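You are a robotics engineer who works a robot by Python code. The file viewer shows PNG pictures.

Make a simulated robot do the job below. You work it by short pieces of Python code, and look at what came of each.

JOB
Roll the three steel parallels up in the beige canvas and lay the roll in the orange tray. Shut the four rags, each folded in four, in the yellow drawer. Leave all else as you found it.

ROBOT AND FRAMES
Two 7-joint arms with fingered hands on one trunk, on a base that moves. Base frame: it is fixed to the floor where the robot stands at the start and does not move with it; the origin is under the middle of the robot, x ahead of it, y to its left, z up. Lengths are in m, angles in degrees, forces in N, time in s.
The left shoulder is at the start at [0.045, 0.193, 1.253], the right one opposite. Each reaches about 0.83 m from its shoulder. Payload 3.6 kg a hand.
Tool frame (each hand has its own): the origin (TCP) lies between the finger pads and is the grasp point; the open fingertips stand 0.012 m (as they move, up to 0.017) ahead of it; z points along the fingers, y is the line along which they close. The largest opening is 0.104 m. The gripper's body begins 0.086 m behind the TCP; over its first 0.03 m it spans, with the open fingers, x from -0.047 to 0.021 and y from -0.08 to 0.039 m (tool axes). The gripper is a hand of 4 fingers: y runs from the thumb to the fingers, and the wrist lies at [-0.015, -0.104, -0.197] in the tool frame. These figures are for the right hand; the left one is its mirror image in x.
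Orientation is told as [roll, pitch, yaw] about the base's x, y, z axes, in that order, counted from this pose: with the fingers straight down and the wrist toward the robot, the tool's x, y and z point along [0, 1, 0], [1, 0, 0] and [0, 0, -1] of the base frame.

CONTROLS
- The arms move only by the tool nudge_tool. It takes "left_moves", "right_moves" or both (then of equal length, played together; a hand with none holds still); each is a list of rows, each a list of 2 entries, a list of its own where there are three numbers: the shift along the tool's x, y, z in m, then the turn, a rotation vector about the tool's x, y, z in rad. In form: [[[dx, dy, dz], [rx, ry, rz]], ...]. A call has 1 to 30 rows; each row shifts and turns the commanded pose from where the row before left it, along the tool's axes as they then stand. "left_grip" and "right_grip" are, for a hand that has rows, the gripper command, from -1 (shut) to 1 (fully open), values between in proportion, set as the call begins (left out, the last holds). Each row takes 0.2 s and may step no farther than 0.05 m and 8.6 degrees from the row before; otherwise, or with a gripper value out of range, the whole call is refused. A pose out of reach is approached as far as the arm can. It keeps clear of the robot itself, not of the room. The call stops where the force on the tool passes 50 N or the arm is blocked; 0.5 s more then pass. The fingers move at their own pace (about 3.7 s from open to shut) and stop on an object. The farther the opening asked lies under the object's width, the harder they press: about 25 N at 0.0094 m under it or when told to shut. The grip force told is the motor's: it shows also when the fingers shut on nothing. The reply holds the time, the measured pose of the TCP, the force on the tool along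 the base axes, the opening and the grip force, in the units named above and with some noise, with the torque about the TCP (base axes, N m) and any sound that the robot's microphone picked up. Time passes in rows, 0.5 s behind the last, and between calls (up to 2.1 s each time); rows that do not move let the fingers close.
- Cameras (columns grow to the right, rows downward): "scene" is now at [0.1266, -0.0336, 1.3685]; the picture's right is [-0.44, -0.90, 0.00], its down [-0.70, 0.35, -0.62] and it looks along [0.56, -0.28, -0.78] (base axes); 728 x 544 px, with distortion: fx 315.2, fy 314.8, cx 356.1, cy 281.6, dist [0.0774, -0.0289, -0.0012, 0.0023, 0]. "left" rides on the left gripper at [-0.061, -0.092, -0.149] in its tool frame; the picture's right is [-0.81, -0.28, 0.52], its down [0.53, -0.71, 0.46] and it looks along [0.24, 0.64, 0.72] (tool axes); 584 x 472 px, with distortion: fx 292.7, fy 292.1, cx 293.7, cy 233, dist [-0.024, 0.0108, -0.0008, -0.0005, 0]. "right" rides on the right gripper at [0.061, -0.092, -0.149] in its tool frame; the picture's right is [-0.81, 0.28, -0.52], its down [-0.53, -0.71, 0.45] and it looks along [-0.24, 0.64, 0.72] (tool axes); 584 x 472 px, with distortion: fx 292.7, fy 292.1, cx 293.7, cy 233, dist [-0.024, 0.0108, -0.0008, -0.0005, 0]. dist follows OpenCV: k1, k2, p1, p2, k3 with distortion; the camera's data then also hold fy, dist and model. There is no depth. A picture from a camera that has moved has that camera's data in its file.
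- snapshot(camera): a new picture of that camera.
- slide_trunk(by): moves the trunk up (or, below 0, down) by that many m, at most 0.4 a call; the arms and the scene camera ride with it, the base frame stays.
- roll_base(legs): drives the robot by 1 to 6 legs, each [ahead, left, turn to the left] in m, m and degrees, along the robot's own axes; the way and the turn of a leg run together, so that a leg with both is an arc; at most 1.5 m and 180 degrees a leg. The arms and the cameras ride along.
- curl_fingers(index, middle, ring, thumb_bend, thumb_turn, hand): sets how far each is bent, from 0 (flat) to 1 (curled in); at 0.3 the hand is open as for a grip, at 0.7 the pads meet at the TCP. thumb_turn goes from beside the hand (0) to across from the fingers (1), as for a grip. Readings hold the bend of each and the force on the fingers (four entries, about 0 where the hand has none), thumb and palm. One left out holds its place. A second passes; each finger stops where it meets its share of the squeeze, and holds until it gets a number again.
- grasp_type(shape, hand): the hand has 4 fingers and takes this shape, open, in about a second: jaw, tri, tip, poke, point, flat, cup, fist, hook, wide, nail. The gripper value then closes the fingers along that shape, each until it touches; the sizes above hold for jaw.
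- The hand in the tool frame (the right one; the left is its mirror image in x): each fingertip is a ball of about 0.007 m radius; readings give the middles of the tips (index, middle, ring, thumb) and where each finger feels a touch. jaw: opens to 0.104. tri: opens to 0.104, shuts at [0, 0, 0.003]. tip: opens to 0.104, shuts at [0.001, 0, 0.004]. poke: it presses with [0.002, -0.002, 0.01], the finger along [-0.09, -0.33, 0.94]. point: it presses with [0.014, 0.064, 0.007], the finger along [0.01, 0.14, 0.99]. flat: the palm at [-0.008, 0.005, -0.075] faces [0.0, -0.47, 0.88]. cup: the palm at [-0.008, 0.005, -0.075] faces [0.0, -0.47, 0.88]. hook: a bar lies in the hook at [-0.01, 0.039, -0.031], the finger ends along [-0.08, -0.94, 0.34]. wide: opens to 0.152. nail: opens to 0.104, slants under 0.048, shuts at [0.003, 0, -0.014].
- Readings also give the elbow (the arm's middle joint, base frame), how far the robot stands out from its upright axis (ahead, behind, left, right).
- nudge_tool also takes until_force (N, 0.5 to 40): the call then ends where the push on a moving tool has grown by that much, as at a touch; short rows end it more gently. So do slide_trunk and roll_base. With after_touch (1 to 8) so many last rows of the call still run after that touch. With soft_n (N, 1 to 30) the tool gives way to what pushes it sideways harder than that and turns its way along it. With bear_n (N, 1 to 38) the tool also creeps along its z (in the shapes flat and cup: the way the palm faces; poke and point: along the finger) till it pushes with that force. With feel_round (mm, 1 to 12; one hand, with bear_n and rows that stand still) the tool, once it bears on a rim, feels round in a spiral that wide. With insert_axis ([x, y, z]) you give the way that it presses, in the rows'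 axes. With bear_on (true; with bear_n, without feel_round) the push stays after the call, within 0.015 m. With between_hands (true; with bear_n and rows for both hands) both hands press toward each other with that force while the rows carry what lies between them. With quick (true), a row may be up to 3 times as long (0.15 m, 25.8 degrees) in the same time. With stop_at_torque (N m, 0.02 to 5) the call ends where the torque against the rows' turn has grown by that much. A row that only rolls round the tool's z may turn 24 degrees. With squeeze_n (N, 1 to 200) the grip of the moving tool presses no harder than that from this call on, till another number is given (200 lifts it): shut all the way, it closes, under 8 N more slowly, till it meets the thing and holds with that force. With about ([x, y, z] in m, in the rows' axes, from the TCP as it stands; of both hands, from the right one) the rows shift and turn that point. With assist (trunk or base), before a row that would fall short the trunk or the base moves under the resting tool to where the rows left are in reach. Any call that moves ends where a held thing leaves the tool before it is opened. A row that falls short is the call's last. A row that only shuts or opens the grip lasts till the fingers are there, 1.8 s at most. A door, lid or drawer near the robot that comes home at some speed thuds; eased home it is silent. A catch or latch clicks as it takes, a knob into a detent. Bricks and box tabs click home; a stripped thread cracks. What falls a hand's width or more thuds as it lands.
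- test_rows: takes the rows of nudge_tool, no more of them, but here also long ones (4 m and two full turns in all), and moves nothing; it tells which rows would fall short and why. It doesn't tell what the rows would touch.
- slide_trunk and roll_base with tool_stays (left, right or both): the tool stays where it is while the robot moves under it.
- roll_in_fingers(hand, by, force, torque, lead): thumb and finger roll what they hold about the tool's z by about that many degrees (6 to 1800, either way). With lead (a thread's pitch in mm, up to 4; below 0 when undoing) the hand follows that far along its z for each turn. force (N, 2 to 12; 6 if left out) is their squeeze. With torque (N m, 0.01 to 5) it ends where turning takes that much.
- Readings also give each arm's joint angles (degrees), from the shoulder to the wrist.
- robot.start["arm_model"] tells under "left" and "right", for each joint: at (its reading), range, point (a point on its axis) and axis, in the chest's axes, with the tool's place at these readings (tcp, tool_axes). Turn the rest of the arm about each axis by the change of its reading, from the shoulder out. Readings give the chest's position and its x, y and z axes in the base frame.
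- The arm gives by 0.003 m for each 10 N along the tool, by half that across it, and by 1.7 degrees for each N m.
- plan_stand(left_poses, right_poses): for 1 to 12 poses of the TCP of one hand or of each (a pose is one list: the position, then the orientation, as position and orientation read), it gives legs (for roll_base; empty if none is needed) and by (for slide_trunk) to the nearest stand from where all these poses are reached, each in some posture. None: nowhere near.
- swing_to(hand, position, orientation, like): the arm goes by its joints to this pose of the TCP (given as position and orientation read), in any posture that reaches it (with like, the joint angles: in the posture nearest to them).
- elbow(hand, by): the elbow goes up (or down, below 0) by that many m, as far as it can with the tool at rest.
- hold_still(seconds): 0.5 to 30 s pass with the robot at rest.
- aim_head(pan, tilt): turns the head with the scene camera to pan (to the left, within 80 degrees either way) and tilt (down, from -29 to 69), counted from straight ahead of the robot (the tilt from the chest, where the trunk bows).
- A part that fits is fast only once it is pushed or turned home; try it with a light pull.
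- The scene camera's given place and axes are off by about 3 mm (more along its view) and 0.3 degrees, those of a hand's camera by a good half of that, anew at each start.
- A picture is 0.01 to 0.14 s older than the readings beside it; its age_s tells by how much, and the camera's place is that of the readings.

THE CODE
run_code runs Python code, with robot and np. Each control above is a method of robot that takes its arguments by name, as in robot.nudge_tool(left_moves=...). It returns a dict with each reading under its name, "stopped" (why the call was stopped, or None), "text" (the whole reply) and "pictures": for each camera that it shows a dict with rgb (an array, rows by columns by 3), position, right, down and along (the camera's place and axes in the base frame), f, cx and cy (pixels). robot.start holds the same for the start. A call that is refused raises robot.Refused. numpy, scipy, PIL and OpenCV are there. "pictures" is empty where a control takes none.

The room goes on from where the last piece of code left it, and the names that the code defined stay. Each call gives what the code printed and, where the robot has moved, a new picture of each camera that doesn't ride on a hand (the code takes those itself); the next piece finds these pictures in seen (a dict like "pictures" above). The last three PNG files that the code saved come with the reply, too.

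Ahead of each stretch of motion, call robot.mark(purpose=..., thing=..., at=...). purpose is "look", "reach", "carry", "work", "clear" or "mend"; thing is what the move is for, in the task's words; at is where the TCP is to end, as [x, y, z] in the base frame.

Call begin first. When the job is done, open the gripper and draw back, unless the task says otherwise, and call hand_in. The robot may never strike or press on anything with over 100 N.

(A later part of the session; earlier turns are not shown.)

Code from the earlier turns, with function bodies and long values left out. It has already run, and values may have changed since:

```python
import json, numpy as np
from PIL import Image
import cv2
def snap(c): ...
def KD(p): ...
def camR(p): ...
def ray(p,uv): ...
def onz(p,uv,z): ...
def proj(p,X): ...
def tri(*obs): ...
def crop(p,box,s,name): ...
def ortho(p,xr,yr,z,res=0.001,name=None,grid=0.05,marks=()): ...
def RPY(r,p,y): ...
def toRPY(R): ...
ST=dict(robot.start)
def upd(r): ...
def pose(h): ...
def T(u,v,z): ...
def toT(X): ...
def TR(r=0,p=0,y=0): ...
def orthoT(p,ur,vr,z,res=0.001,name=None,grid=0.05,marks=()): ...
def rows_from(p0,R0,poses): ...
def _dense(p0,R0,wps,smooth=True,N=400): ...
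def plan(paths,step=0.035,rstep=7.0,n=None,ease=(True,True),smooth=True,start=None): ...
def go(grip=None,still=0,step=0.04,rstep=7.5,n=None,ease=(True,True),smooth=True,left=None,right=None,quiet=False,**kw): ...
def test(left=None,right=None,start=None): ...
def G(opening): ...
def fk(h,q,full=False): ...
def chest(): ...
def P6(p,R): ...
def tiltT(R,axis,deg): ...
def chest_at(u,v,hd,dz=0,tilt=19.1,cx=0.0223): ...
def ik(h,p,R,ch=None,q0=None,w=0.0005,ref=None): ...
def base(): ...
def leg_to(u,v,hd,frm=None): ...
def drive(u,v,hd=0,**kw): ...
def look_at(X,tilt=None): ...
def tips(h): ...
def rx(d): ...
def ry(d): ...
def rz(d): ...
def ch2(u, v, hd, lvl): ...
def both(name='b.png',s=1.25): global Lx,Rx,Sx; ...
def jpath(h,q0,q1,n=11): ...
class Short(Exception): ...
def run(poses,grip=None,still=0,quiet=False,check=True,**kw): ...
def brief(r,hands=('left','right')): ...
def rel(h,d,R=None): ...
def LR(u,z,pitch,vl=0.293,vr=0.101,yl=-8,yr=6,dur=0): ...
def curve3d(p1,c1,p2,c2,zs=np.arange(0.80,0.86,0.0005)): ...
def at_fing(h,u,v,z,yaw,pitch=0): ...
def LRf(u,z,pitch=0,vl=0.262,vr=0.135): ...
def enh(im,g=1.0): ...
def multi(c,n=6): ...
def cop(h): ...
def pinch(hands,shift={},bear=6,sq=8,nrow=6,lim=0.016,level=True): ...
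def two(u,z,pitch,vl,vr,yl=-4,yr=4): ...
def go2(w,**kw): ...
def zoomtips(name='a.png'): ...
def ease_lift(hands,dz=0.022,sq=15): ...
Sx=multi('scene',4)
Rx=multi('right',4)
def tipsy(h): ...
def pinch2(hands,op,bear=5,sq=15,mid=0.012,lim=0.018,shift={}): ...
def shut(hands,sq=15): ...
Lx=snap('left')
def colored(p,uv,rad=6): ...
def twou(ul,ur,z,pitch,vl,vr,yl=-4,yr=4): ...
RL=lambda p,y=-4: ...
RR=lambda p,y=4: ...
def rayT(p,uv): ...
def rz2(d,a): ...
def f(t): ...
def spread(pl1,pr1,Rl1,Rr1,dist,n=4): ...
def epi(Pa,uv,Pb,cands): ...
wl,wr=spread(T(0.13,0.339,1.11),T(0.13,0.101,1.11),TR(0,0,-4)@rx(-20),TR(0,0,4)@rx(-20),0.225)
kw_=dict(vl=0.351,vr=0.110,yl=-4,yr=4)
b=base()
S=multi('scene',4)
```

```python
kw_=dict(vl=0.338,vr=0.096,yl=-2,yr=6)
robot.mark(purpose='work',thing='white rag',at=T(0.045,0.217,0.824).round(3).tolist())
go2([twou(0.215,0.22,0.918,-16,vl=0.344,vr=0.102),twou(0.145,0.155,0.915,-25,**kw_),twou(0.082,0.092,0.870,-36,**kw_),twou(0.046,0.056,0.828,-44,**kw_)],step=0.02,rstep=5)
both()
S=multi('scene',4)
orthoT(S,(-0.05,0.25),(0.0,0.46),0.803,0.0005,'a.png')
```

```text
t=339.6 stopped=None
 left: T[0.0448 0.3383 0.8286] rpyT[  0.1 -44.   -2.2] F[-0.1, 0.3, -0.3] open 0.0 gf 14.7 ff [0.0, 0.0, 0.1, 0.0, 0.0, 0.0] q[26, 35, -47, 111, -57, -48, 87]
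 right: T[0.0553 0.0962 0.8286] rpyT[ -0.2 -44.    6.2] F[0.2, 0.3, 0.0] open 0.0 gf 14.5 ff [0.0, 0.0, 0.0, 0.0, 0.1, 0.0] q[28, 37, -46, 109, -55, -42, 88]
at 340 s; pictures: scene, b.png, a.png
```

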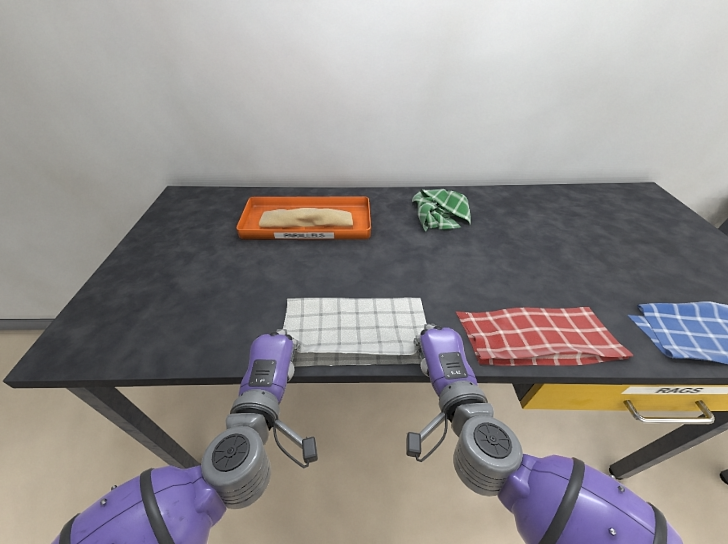

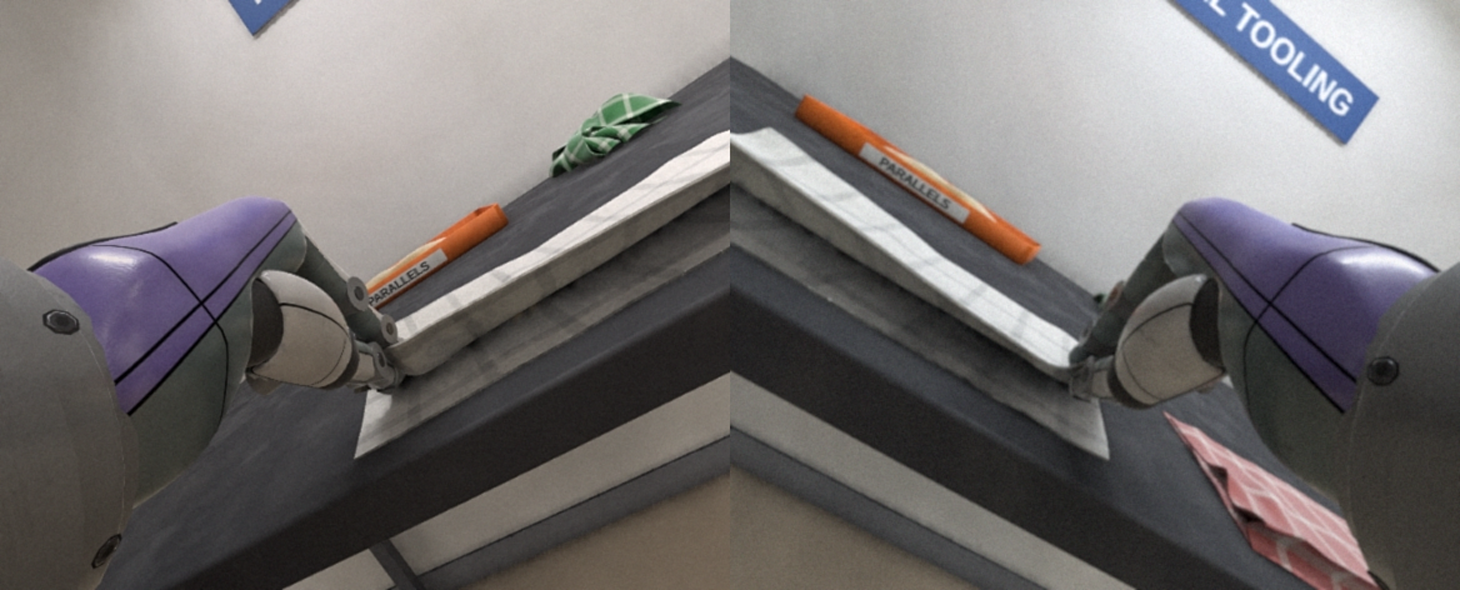

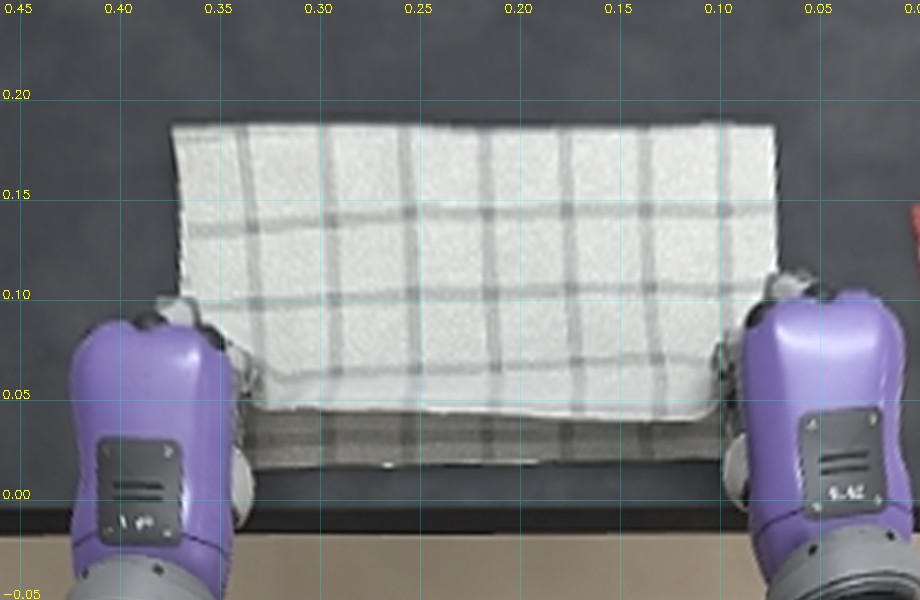

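```python
robot.mark(purpose='clear',thing='white rag',at=T(0.05,0.217,0.92).round(3).tolist())
go2([twou(0.043,0.053,0.831,-44,**kw_)],n=4,grip=G(0.028))
k2=dict(vl=0.35,vr=0.085,yl=-4,yr=4)
go2([twou(0.012,0.02,0.836,-42,**kw_),two(0.01,0.875,-28,**k2),two(0.09,0.925,-10,vl=0.37,vr=0.07)],step=0.022,rstep=6)
S=multi('scene',4)
orthoT(S,(-0.05,0.25),(0.0,0.46),0.803,0.0005,'a.png')
robot.mark(purpose='reach',thing='green rag',at=T(0.34,-0.03,0.925).round(3).tolist())
drive(-0.2,-0.03,0)
look_at(T(0.45,-0.03,0.81))
both()
```

```text
t=341.3 stopped=None
 left: T[0.0439 0.3382 0.8305] rpyT[  0.1 -44.   -2.2] F[0.0, 0.5, -0.1] open 0.03 gf 0.1 ff [0.0, 0.1, 0.0, 0.0, 0.0, 0.0] q[26, 35, -47, 111, -56, -48, 87]
 right: T[0.0533 0.0963 0.8308] rpyT[  0.4 -44.    5.7] F[0.0, 0.2, -0.1] open 0.0286 gf 0.1 ff [0.0, 0.0, 0.0, 0.0, 0.0, 0.0] q[28, 37, -46, 110, -55, -42, 88]
t=343.9 stopped=None
 left: T[0.0894 0.3702 0.9257] rpyT[ -0.1 -10.1  -3.8] F[-0.2, 0.3, -0.3] open 0.03 gf 0.1 ff [0.1, 0.0, 0.1, 0.0, 0.0, 0.0] q[58, 41, -42, 118, 21, -77, 47]
 right: T[0.0899 0.0703 0.9255] rpyT[-0.1 -9.9  3.9] F[0.1, 0.3, -0.2] open 0.0286 gf 0.0 ff [0.0, 0.0, 0.0, 0.0, 0.0, 0.0] q[59, 40, -42, 117, 21, -78, 46]
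t=346.8 stopped=None
 left: T[0.3388 0.1185 0.9258] rpyT[ -0.1 -10.1  -3.8] F[-0.2, 0.3, -0.3] open 0.03 gf 0.0 ff [0.0, 0.1, 0.0, 0.0, 0.0, 0.0] q[58, 41, -42, 118, 21, -77, 47]
 right: T[ 0.3391 -0.1819  0.9252] rpyT[ -0.2 -10.    3.9] F[0.0, 0.1, 0.0] open 0.0286 gf 0.1 ff [0.0, 0.0, 0.0, 0.1, 0.0, 0.0] q[59, 40, -42, 117, 21, -77, 46]
base [-0.201 -0.031 -0.36 ] out [0.59, 0.26, 0.46, 0.45]
head [0.5, 45.2]
at 348 s; pictures: scene, a.png, b.png
```

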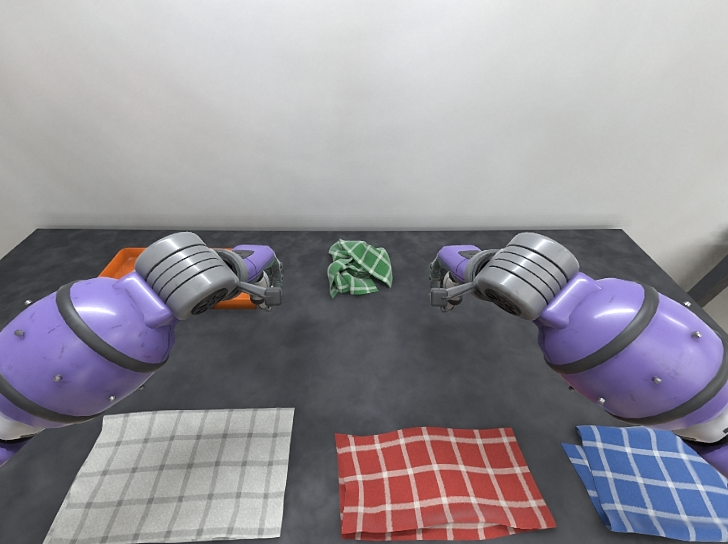

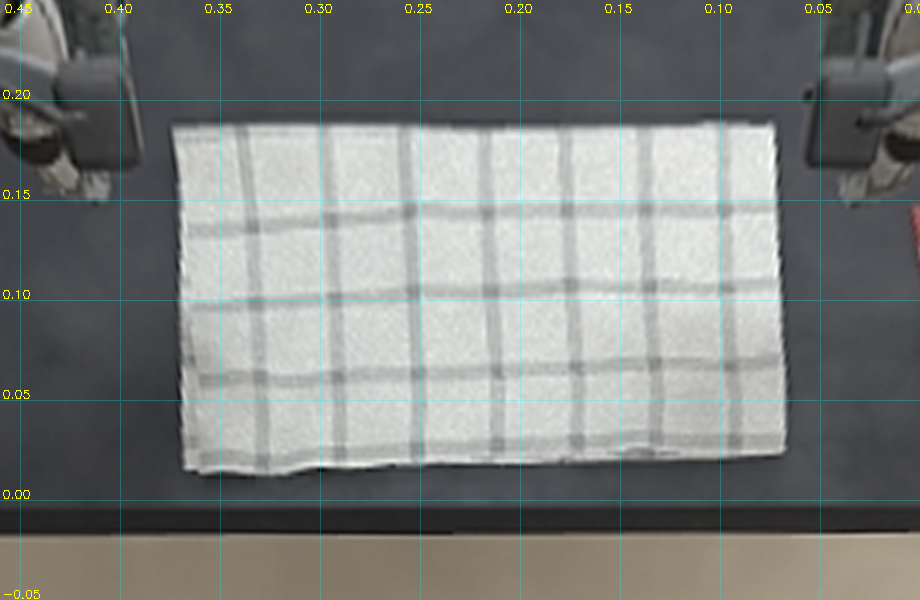

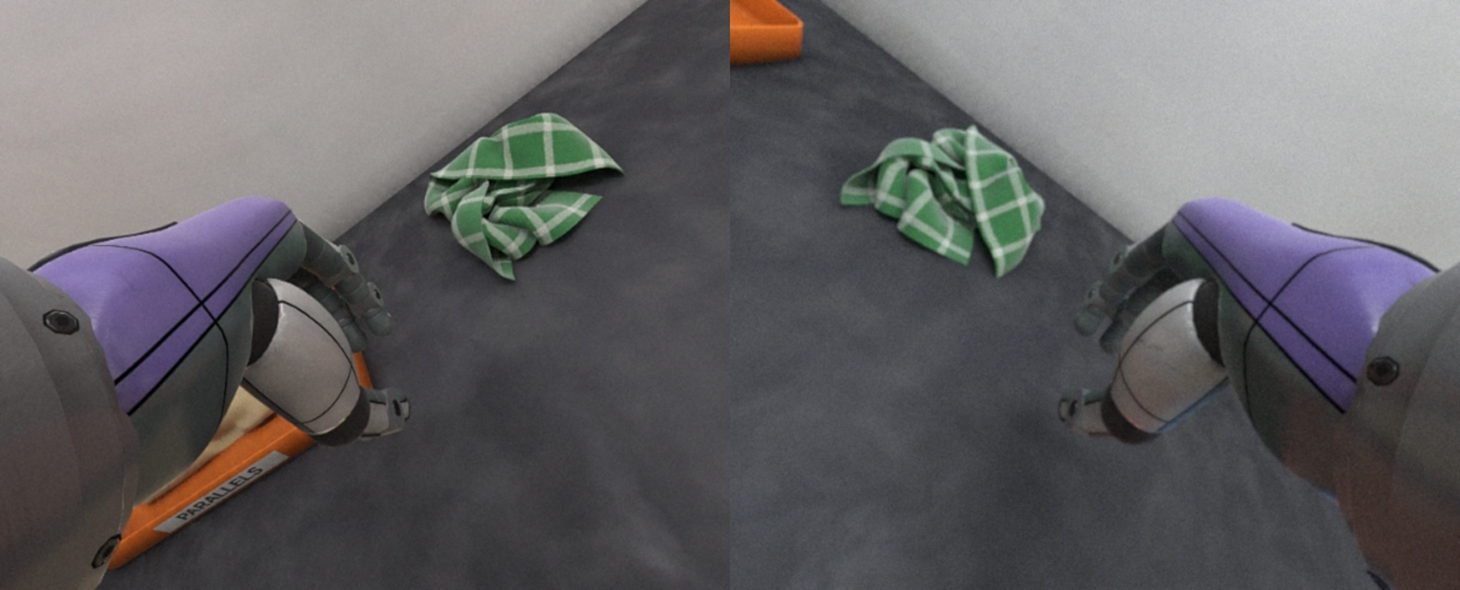

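```python
Lw=multi('left',8); Rw=multi('right',8); Sw=multi('scene',8)
crop(Lw,(325,75,515,235),7,'a.png'); crop(Rw,(75,90,265,235),7,'b.png'); crop(Sw,(320,232,402,305),14,'s.png')
```

```text
at 348 s; pictures: a.png, b.png, s.png
```

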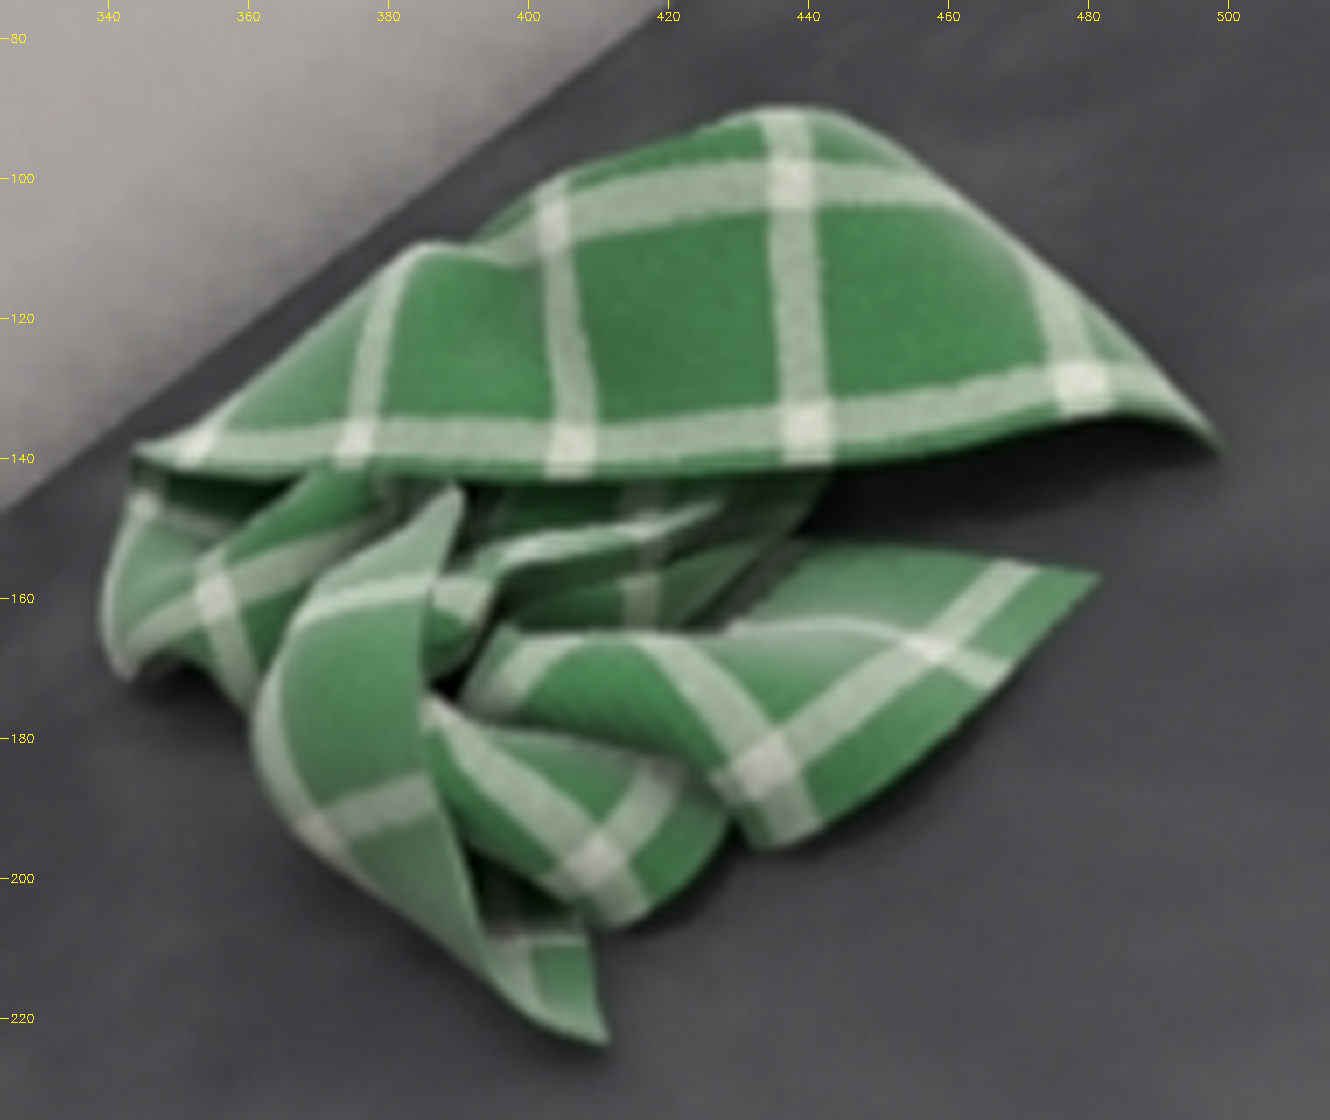

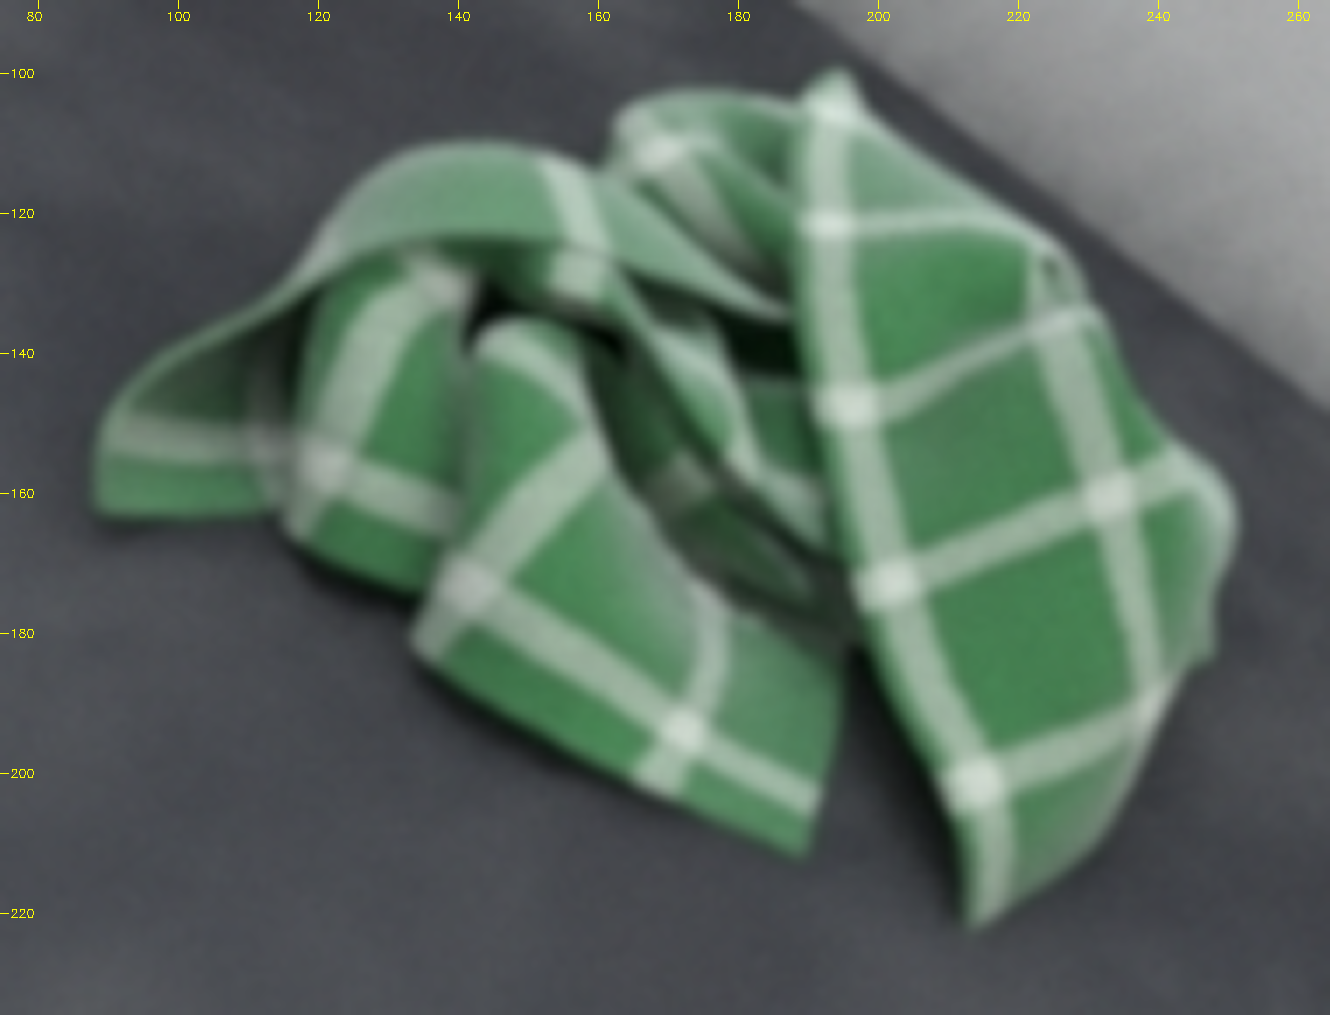

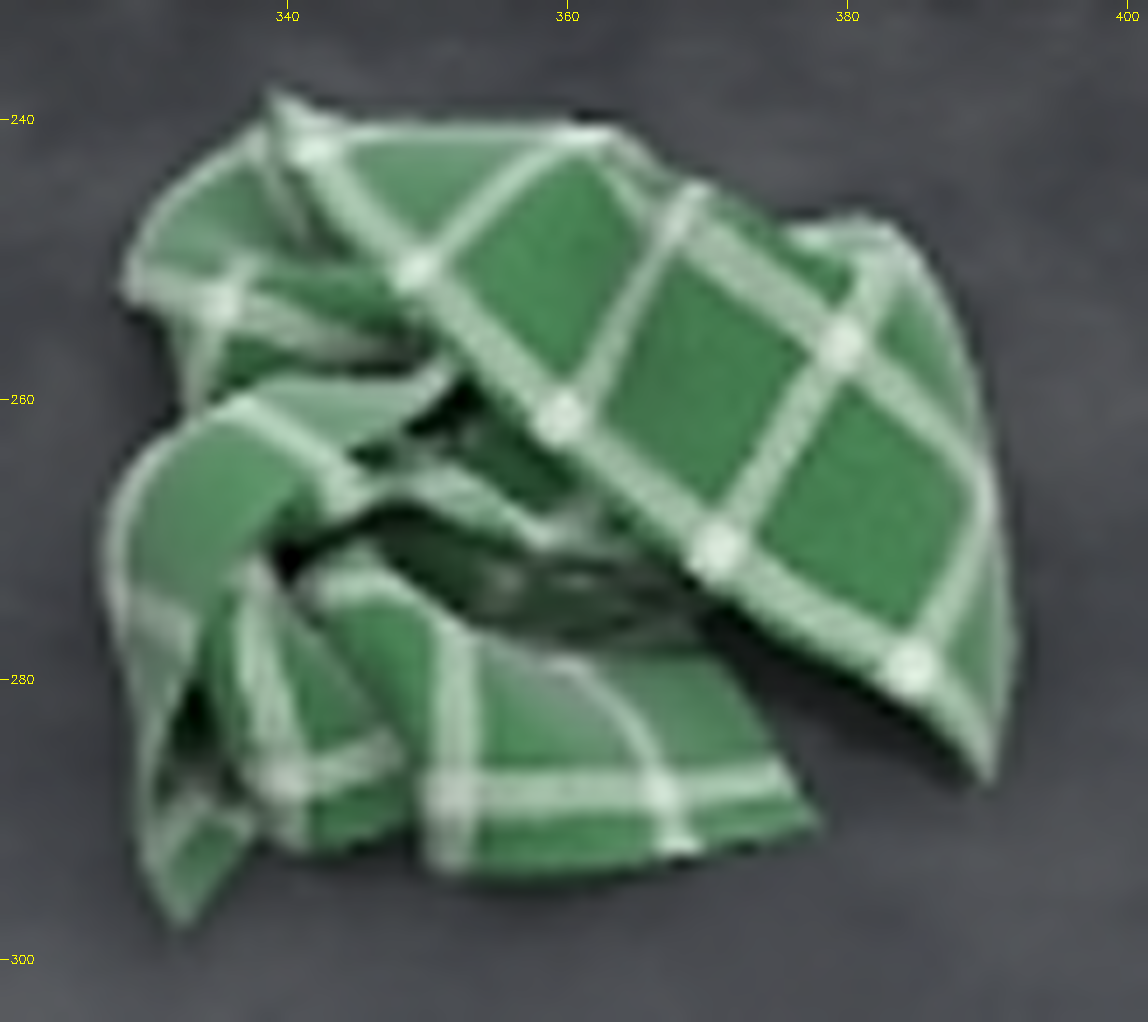

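```python
pts={'K1':((411,223),(88,163),(332.5,297.5)),'K1e':((408,209),(114,163),(338,290)),'K1x':((397,210),(113,153),(333.5,289.5)),'K1s':((400,217),(90,151),(330,292)),'K1up':((385,187),(122,125),(333,275)),
'K2':((481,157),(189,212),(378,290.5)),'K2x':((457,167),(172,194),(366.5,288)),'K2x2':((434,185),(142,174),(352,288)),'K2s':((470,155),(190,204),(375,286.5)),'K2e':((467,172),(169,202),(368,292.5)),'K2b':((442,152),(195,184),(370,278)),
'K3':((499,140),(213,222),(390,287)),'K3x':((479,130),(214,202),(384.5,279)),'K3x2':((440,136),(202,173),(371,271)),'K3x3':((406,138),(196,148),(359.5,261)),'K3y':((437,100),(233,160),(380,256)),'K3y1':((466,106),(238,190),(389.5,266)),'P1':((410,197),(122,155),(339.5,287))}
W={}
for n,(l,r_,s) in pts.items():
    o=tri((Lw,l),(Rw,r_),(Sw,s)); W[n]=toT(o[0]); print(n,W[n].round(4), o[1])
```

```text
K1 [0.4372 0.0197 0.8057] [0.0022, 0.0013, 0.0034]
K1e [0.4632 0.0095 0.8003] [0.0012, 0.0008, 0.0019]
K1x [0.4709 0.0195 0.7999] [0.0019, 0.0036, 0.0053]
K1s [0.4454 0.0252 0.8141] [0.0023, 0.0011, 0.0031]
K1up [0.4738 0.0187 0.8397] [0.0019, 0.0024, 0.003]
K2 [ 0.4631 -0.0838  0.8021] [0.0015, 0.0018, 0.0033]
K2x [ 0.4657 -0.0575  0.8077] [0.0016, 0.0021, 0.0036]
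K2x2 [ 0.4565 -0.024   0.8158] [0.0013, 0.002, 0.0029]
K2s [ 0.4727 -0.0781  0.8046] [0.0017, 0.0022, 0.0036]
K2e [ 0.4559 -0.0609  0.8034] [0.0013, 0.0026, 0.0039]
K2b [ 0.5043 -0.066   0.8042] [0.0013, 0.003, 0.0042]
K3 [ 0.4727 -0.1118  0.8012] [0.0008, 0.0016, 0.0017]
K3x [ 0.4814 -0.0991  0.8205] [0.0009, 0.0021, 0.0029]
K3x2 [ 0.501  -0.0678  0.8288] [0.0013, 0.0023, 0.0034]
K3x3 [ 0.5286 -0.0417  0.8345] [0.0017, 0.002, 0.0034]
K3y [ 0.5227 -0.0878  0.856 ] [0.0014, 0.0017, 0.0027]
K3y1 [ 0.5148 -0.1121  0.8309] [0.0016, 0.002, 0.0029]
P1 [0.4595 0.0035 0.8177] [0.002, 0.003, 0.0045]
at 348 s; pictures: none, as the robot has not moved
```

```python
RK=TR(0,0,17)@rx(-0.3)
robot.mark(purpose='reach',thing='green rag',at=T(0.467,-0.061,0.8125).round(3).tolist())
go(right=[(T(0.43,-0.085,0.875),TR(0,0,14)@rx(-3)),(T(0.461,-0.063,0.835),RK)],grip={'right':G(0.027)},step=0.03,ease=(True,False))
tq0={h:np.array(ST[h+'_wrist_torque']) for h in('left','right')}
go(right=[(T(0.4665,-0.061,0.818),RK)],step=0.012)
both(); zoomtips()
crop(Lx,(340,90,530,240),5,'s.png')
```

```text
t=349.9 stopped=None
 right: T[ 0.4607 -0.0634  0.8348] rpyT[-0.1 -0.2 17.1] F[0.1, 0.1, 0.2] open 0.0274 gf 0.0 ff [0.1, 0.0, 0.0, 0.0, 0.0, 0.0] q[77, 10, -51, 59, 30, -58, 21]
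t=350.7 stopped=None
 right: T[ 0.4669 -0.0609  0.8181] rpyT[-0.1 -0.3 17. ] F[0.1, 0.4, 0.1] open 0.0274 gf 0.0 ff [0.1, 0.0, 0.1, 0.0, 0.1, 0.0] q[77, 8, -51, 54, 30, -54, 20]
at 351 s; pictures: scene, b.png, a.png, s.png
```

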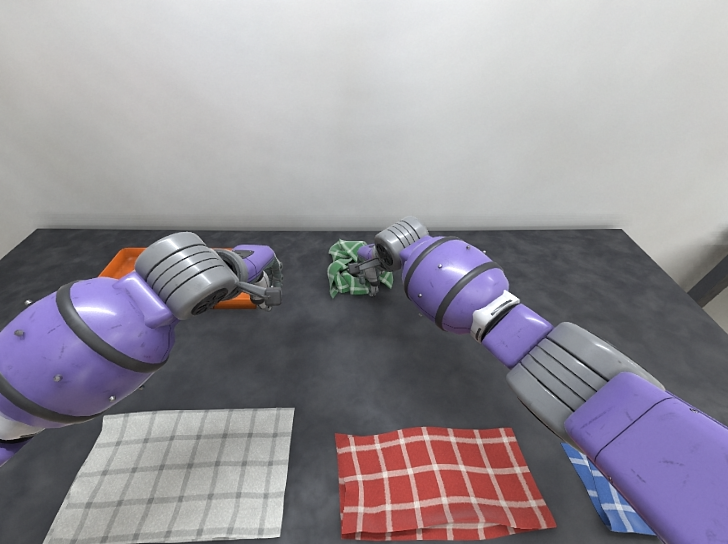

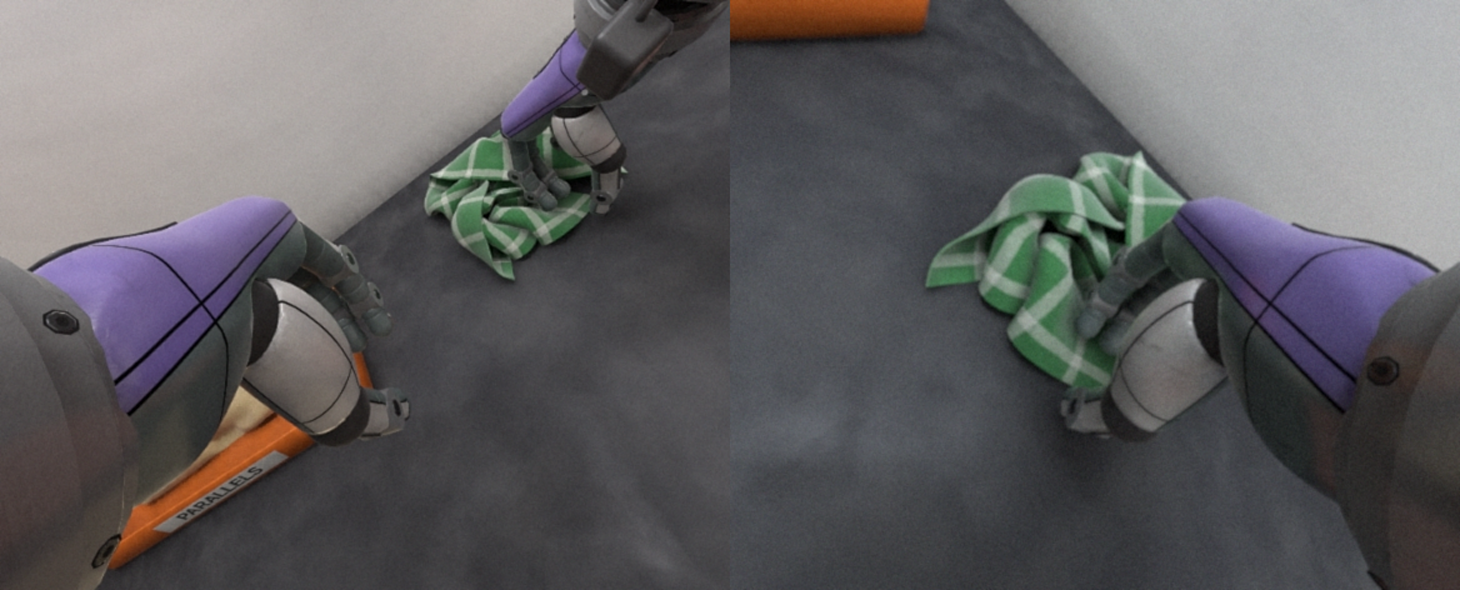

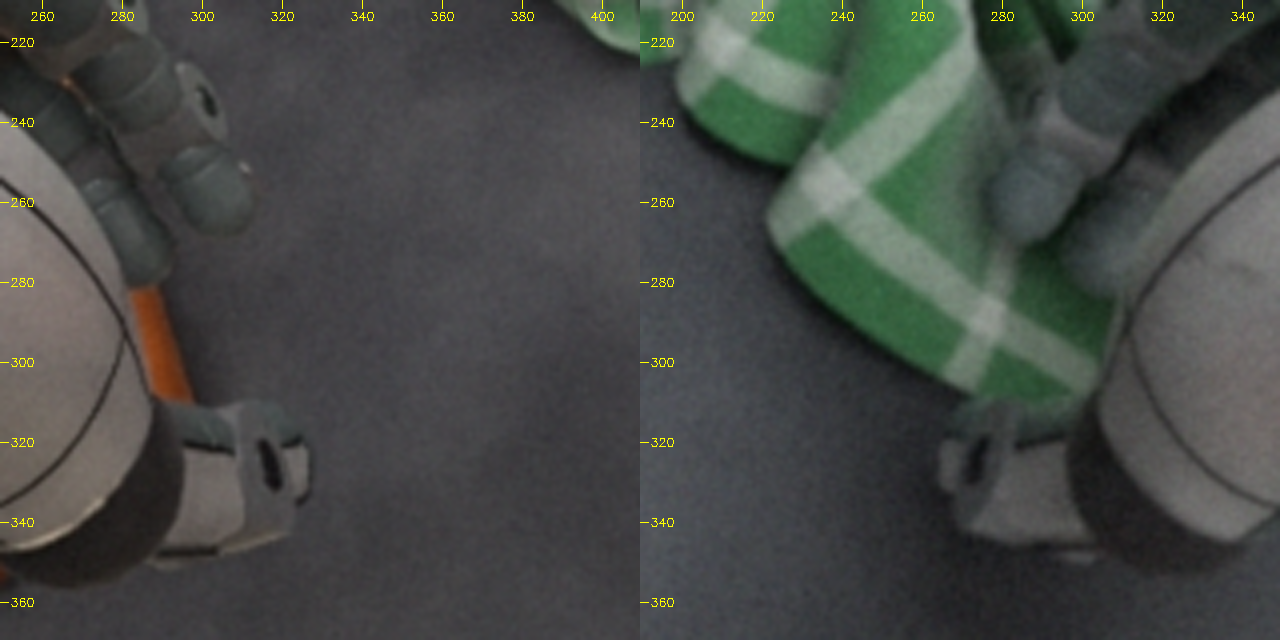

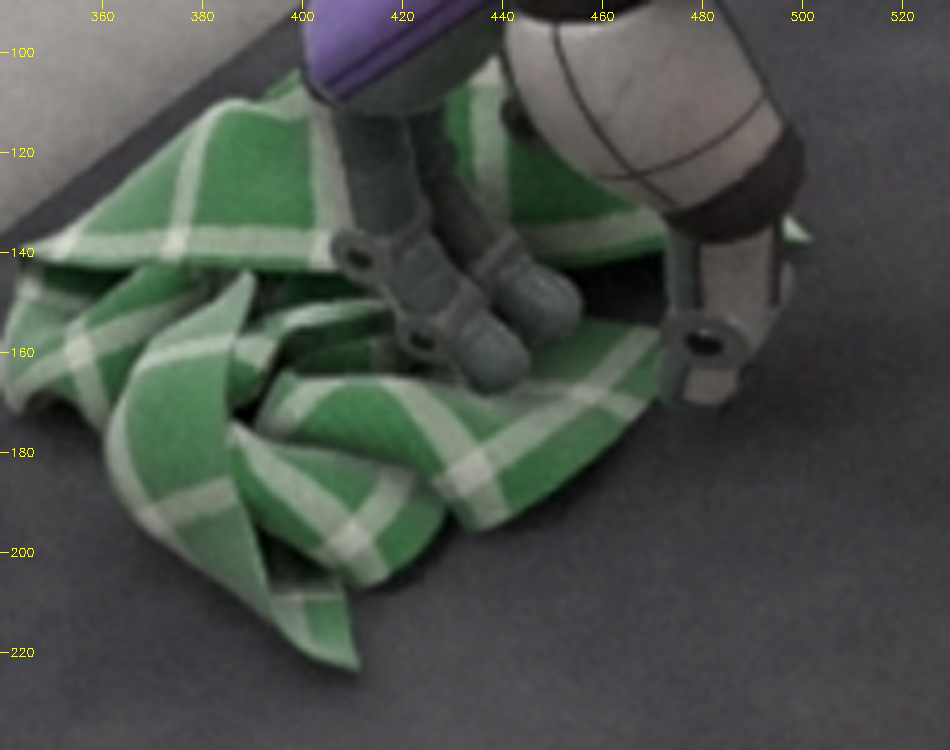

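```python
go(right=[(T(0.4665,-0.0625,0.8125),RK)],n=2)
pinch2(['right'],0.027,bear=4,mid=0.012,lim=0.05)
both(); a=crop(Rx,(190,210,350,370),4,None); b=crop(Lx,(380,100,508,228),5,None); Image.fromarray(np.hstack([a,b])).save('a.png')
```

```text
t=351.6 stopped=None
 right: T[ 0.4663 -0.0621  0.813 ] rpyT[-0.1 -0.4 17. ] F[0.3, 0.3, 1.4] open 0.0274 gf 0.1 ff [0.0, 0.0, 0.0, 0.0, 0.1, 0.1] q[76, 8, -51, 53, 30, -53, 20]
cop {'right': (0.0028, -0.0073, -3.4)} [array([ 0.4662, -0.0622,  0.8124])]
stage1 right [ 0.4667 -0.0622  0.8118] [0.4, -0.3, 5.3] 0.0083 3.4 [[0.0099, 0.0028], [0.0071, 0.0009], [-0.0046, 0.0013]]
at 354 s; pictures: scene, b.png, a.png
```

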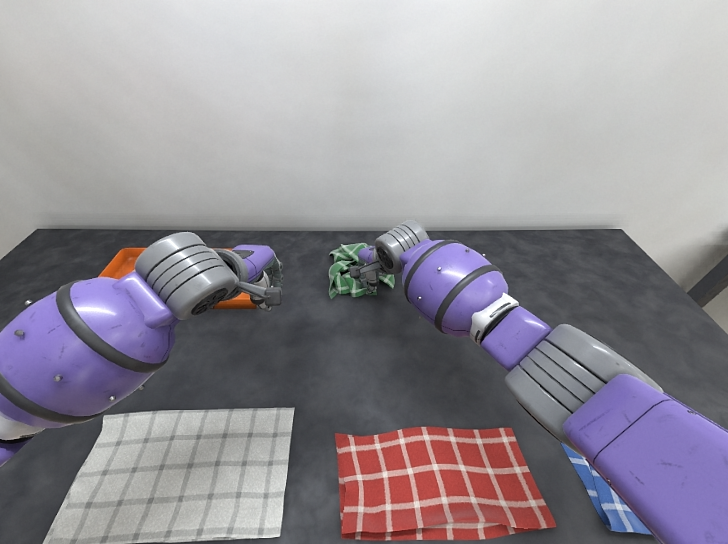

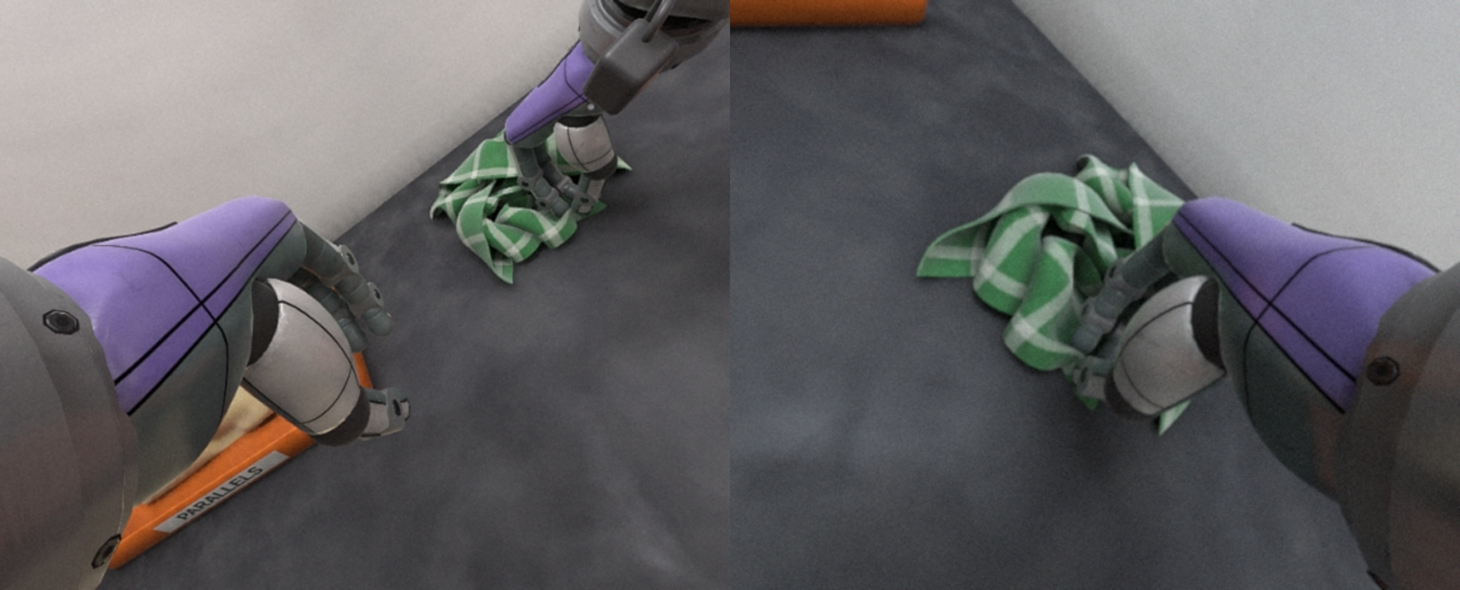

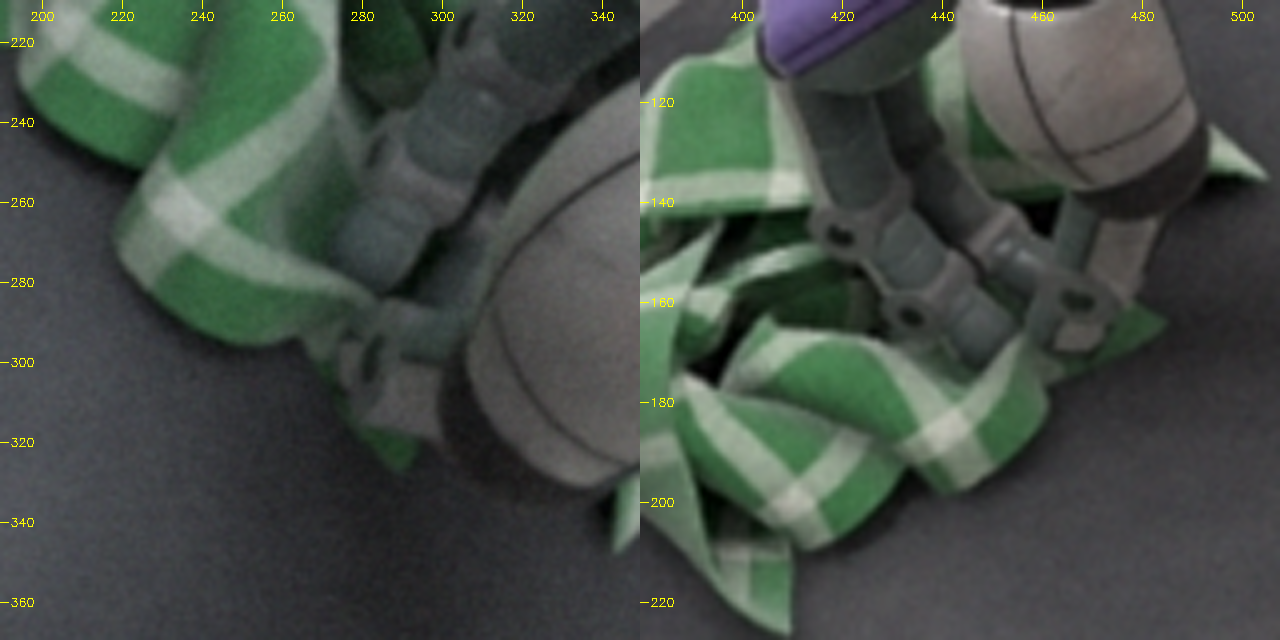

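```python
shut(['right'])
robot.mark(purpose='work',thing='green rag',at=T(0.455,-0.065,0.855).round(3).tolist())
go(right=[(T(0.455,-0.065,0.852),RK)],step=0.012)
both(); a=crop(Rx,(190,210,350,370),4,None); b=crop(Lx,(400,70,528,198),5,None); Image.fromarray(np.hstack([a,b])).save('a.png')
```

```text
shut right [ 0.466  -0.0623  0.8123] [0.0, -0.4, 3.0] 0.0031 15.3 [[0.009, 0.0039], [0.0029, 0.0009], [-0.0054, 0.0012]] None
t=356.9 stopped=None
 right: T[ 0.4547 -0.0652  0.8511] rpyT[ 0.2 -0.3 16.9] F[0.0, 0.6, 0.0] open 0.0029 gf 15.6 ff [0.0, 0.0, 0.1, 0.0, 0.1, 0.0] q[76, 11, -50, 64, 30, -61, 22]
at 357 s; pictures: scene, b.png, a.png
```

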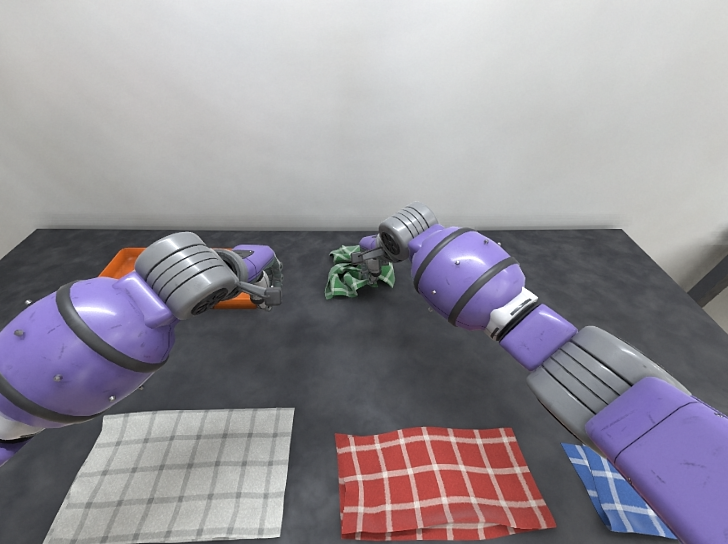

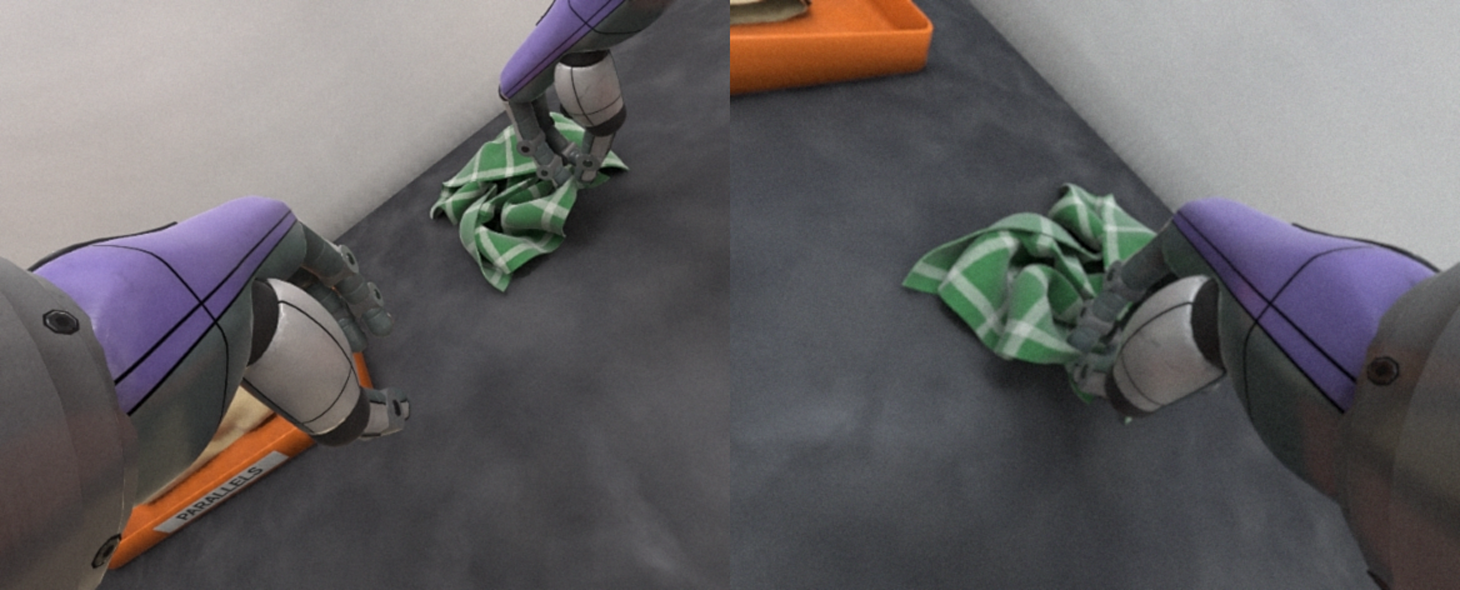

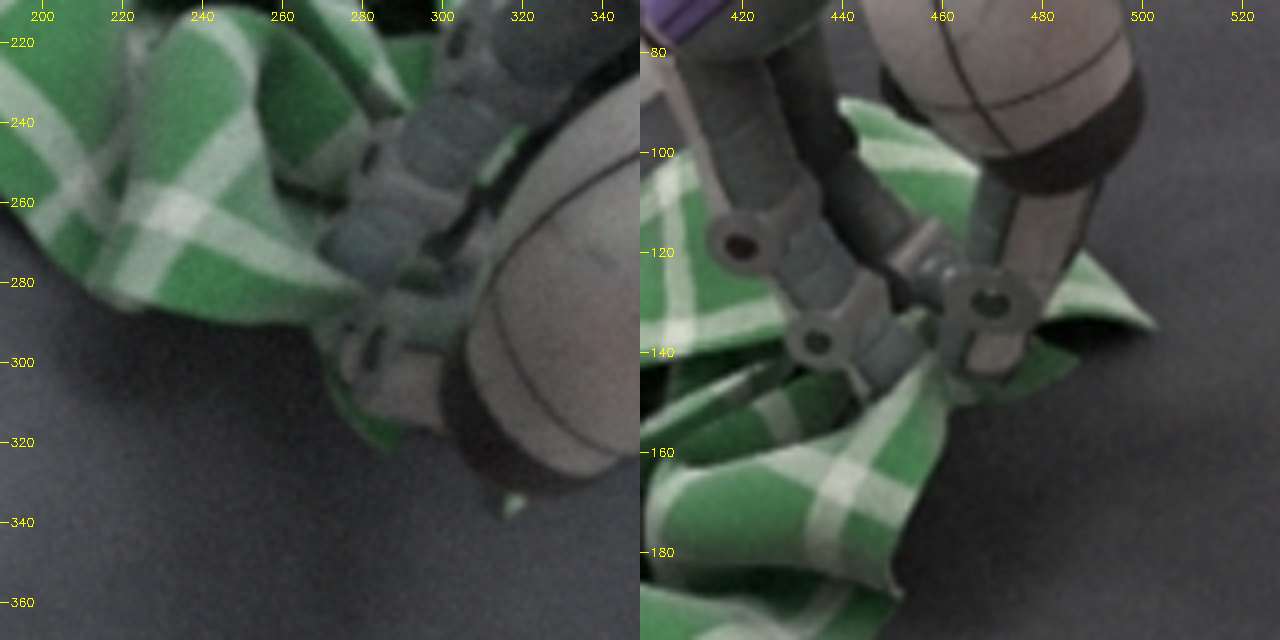

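```python
wr=[(T(0.43,-0.07,0.96),TR(0,0,20)@rx(-12)),(T(0.40,-0.07,1.09),TR(0,0,27)@rx(-30)),(T(0.38,-0.07,1.21),TR(0,0,35)@rx(-45))]
wl=[(T(0.335,0.13,0.945),TR(0,0,-4)@rx(-7)@ry(-18)),(T(0.33,0.145,0.962),TR(0,0,-4)@ry(-38)),(T(0.33,0.15,0.975),TR(0,0,-4)@ry(-58))]
robot.mark(purpose='work',thing='green rag',at=T(0.38,-0.07,1.21).round(3).tolist())
go(left=wl,right=wr,step=0.035,rstep=6,still=2)
look_at(T(0.38,-0.05,0.99))
both()
Lw=multi('left',4); Rw=multi('right',4); Sw=multi('scene',4)
crop(Sw,(290,160,440,420),4.5,'s.png')
```

```text
t=359.7 stopped=None
 left: T[0.3301 0.1499 0.9747] rpyT[-58.   -0.3  -4. ] F[0.0, 0.9, 0.1] open 0.03 gf 0.0 ff [0.1, 0.0, 0.0, 0.1, 0.0, 0.0] q[43, 48, -14, 97, 95, -52, 22]
 right: T[ 0.3806 -0.0702  1.21  ] rpyT[  0.2 -45.2  34.6] F[-0.2, 0.2, -0.2] open 0.0031 gf 14.4 ff [0.0, 0.0, 0.1, 0.0, 0.0, 0.0] q[80, 32, -32, 118, 42, -58, 24]
head [-1.9, 37.1]
at 363 s; pictures: scene, b.png, s.png
```

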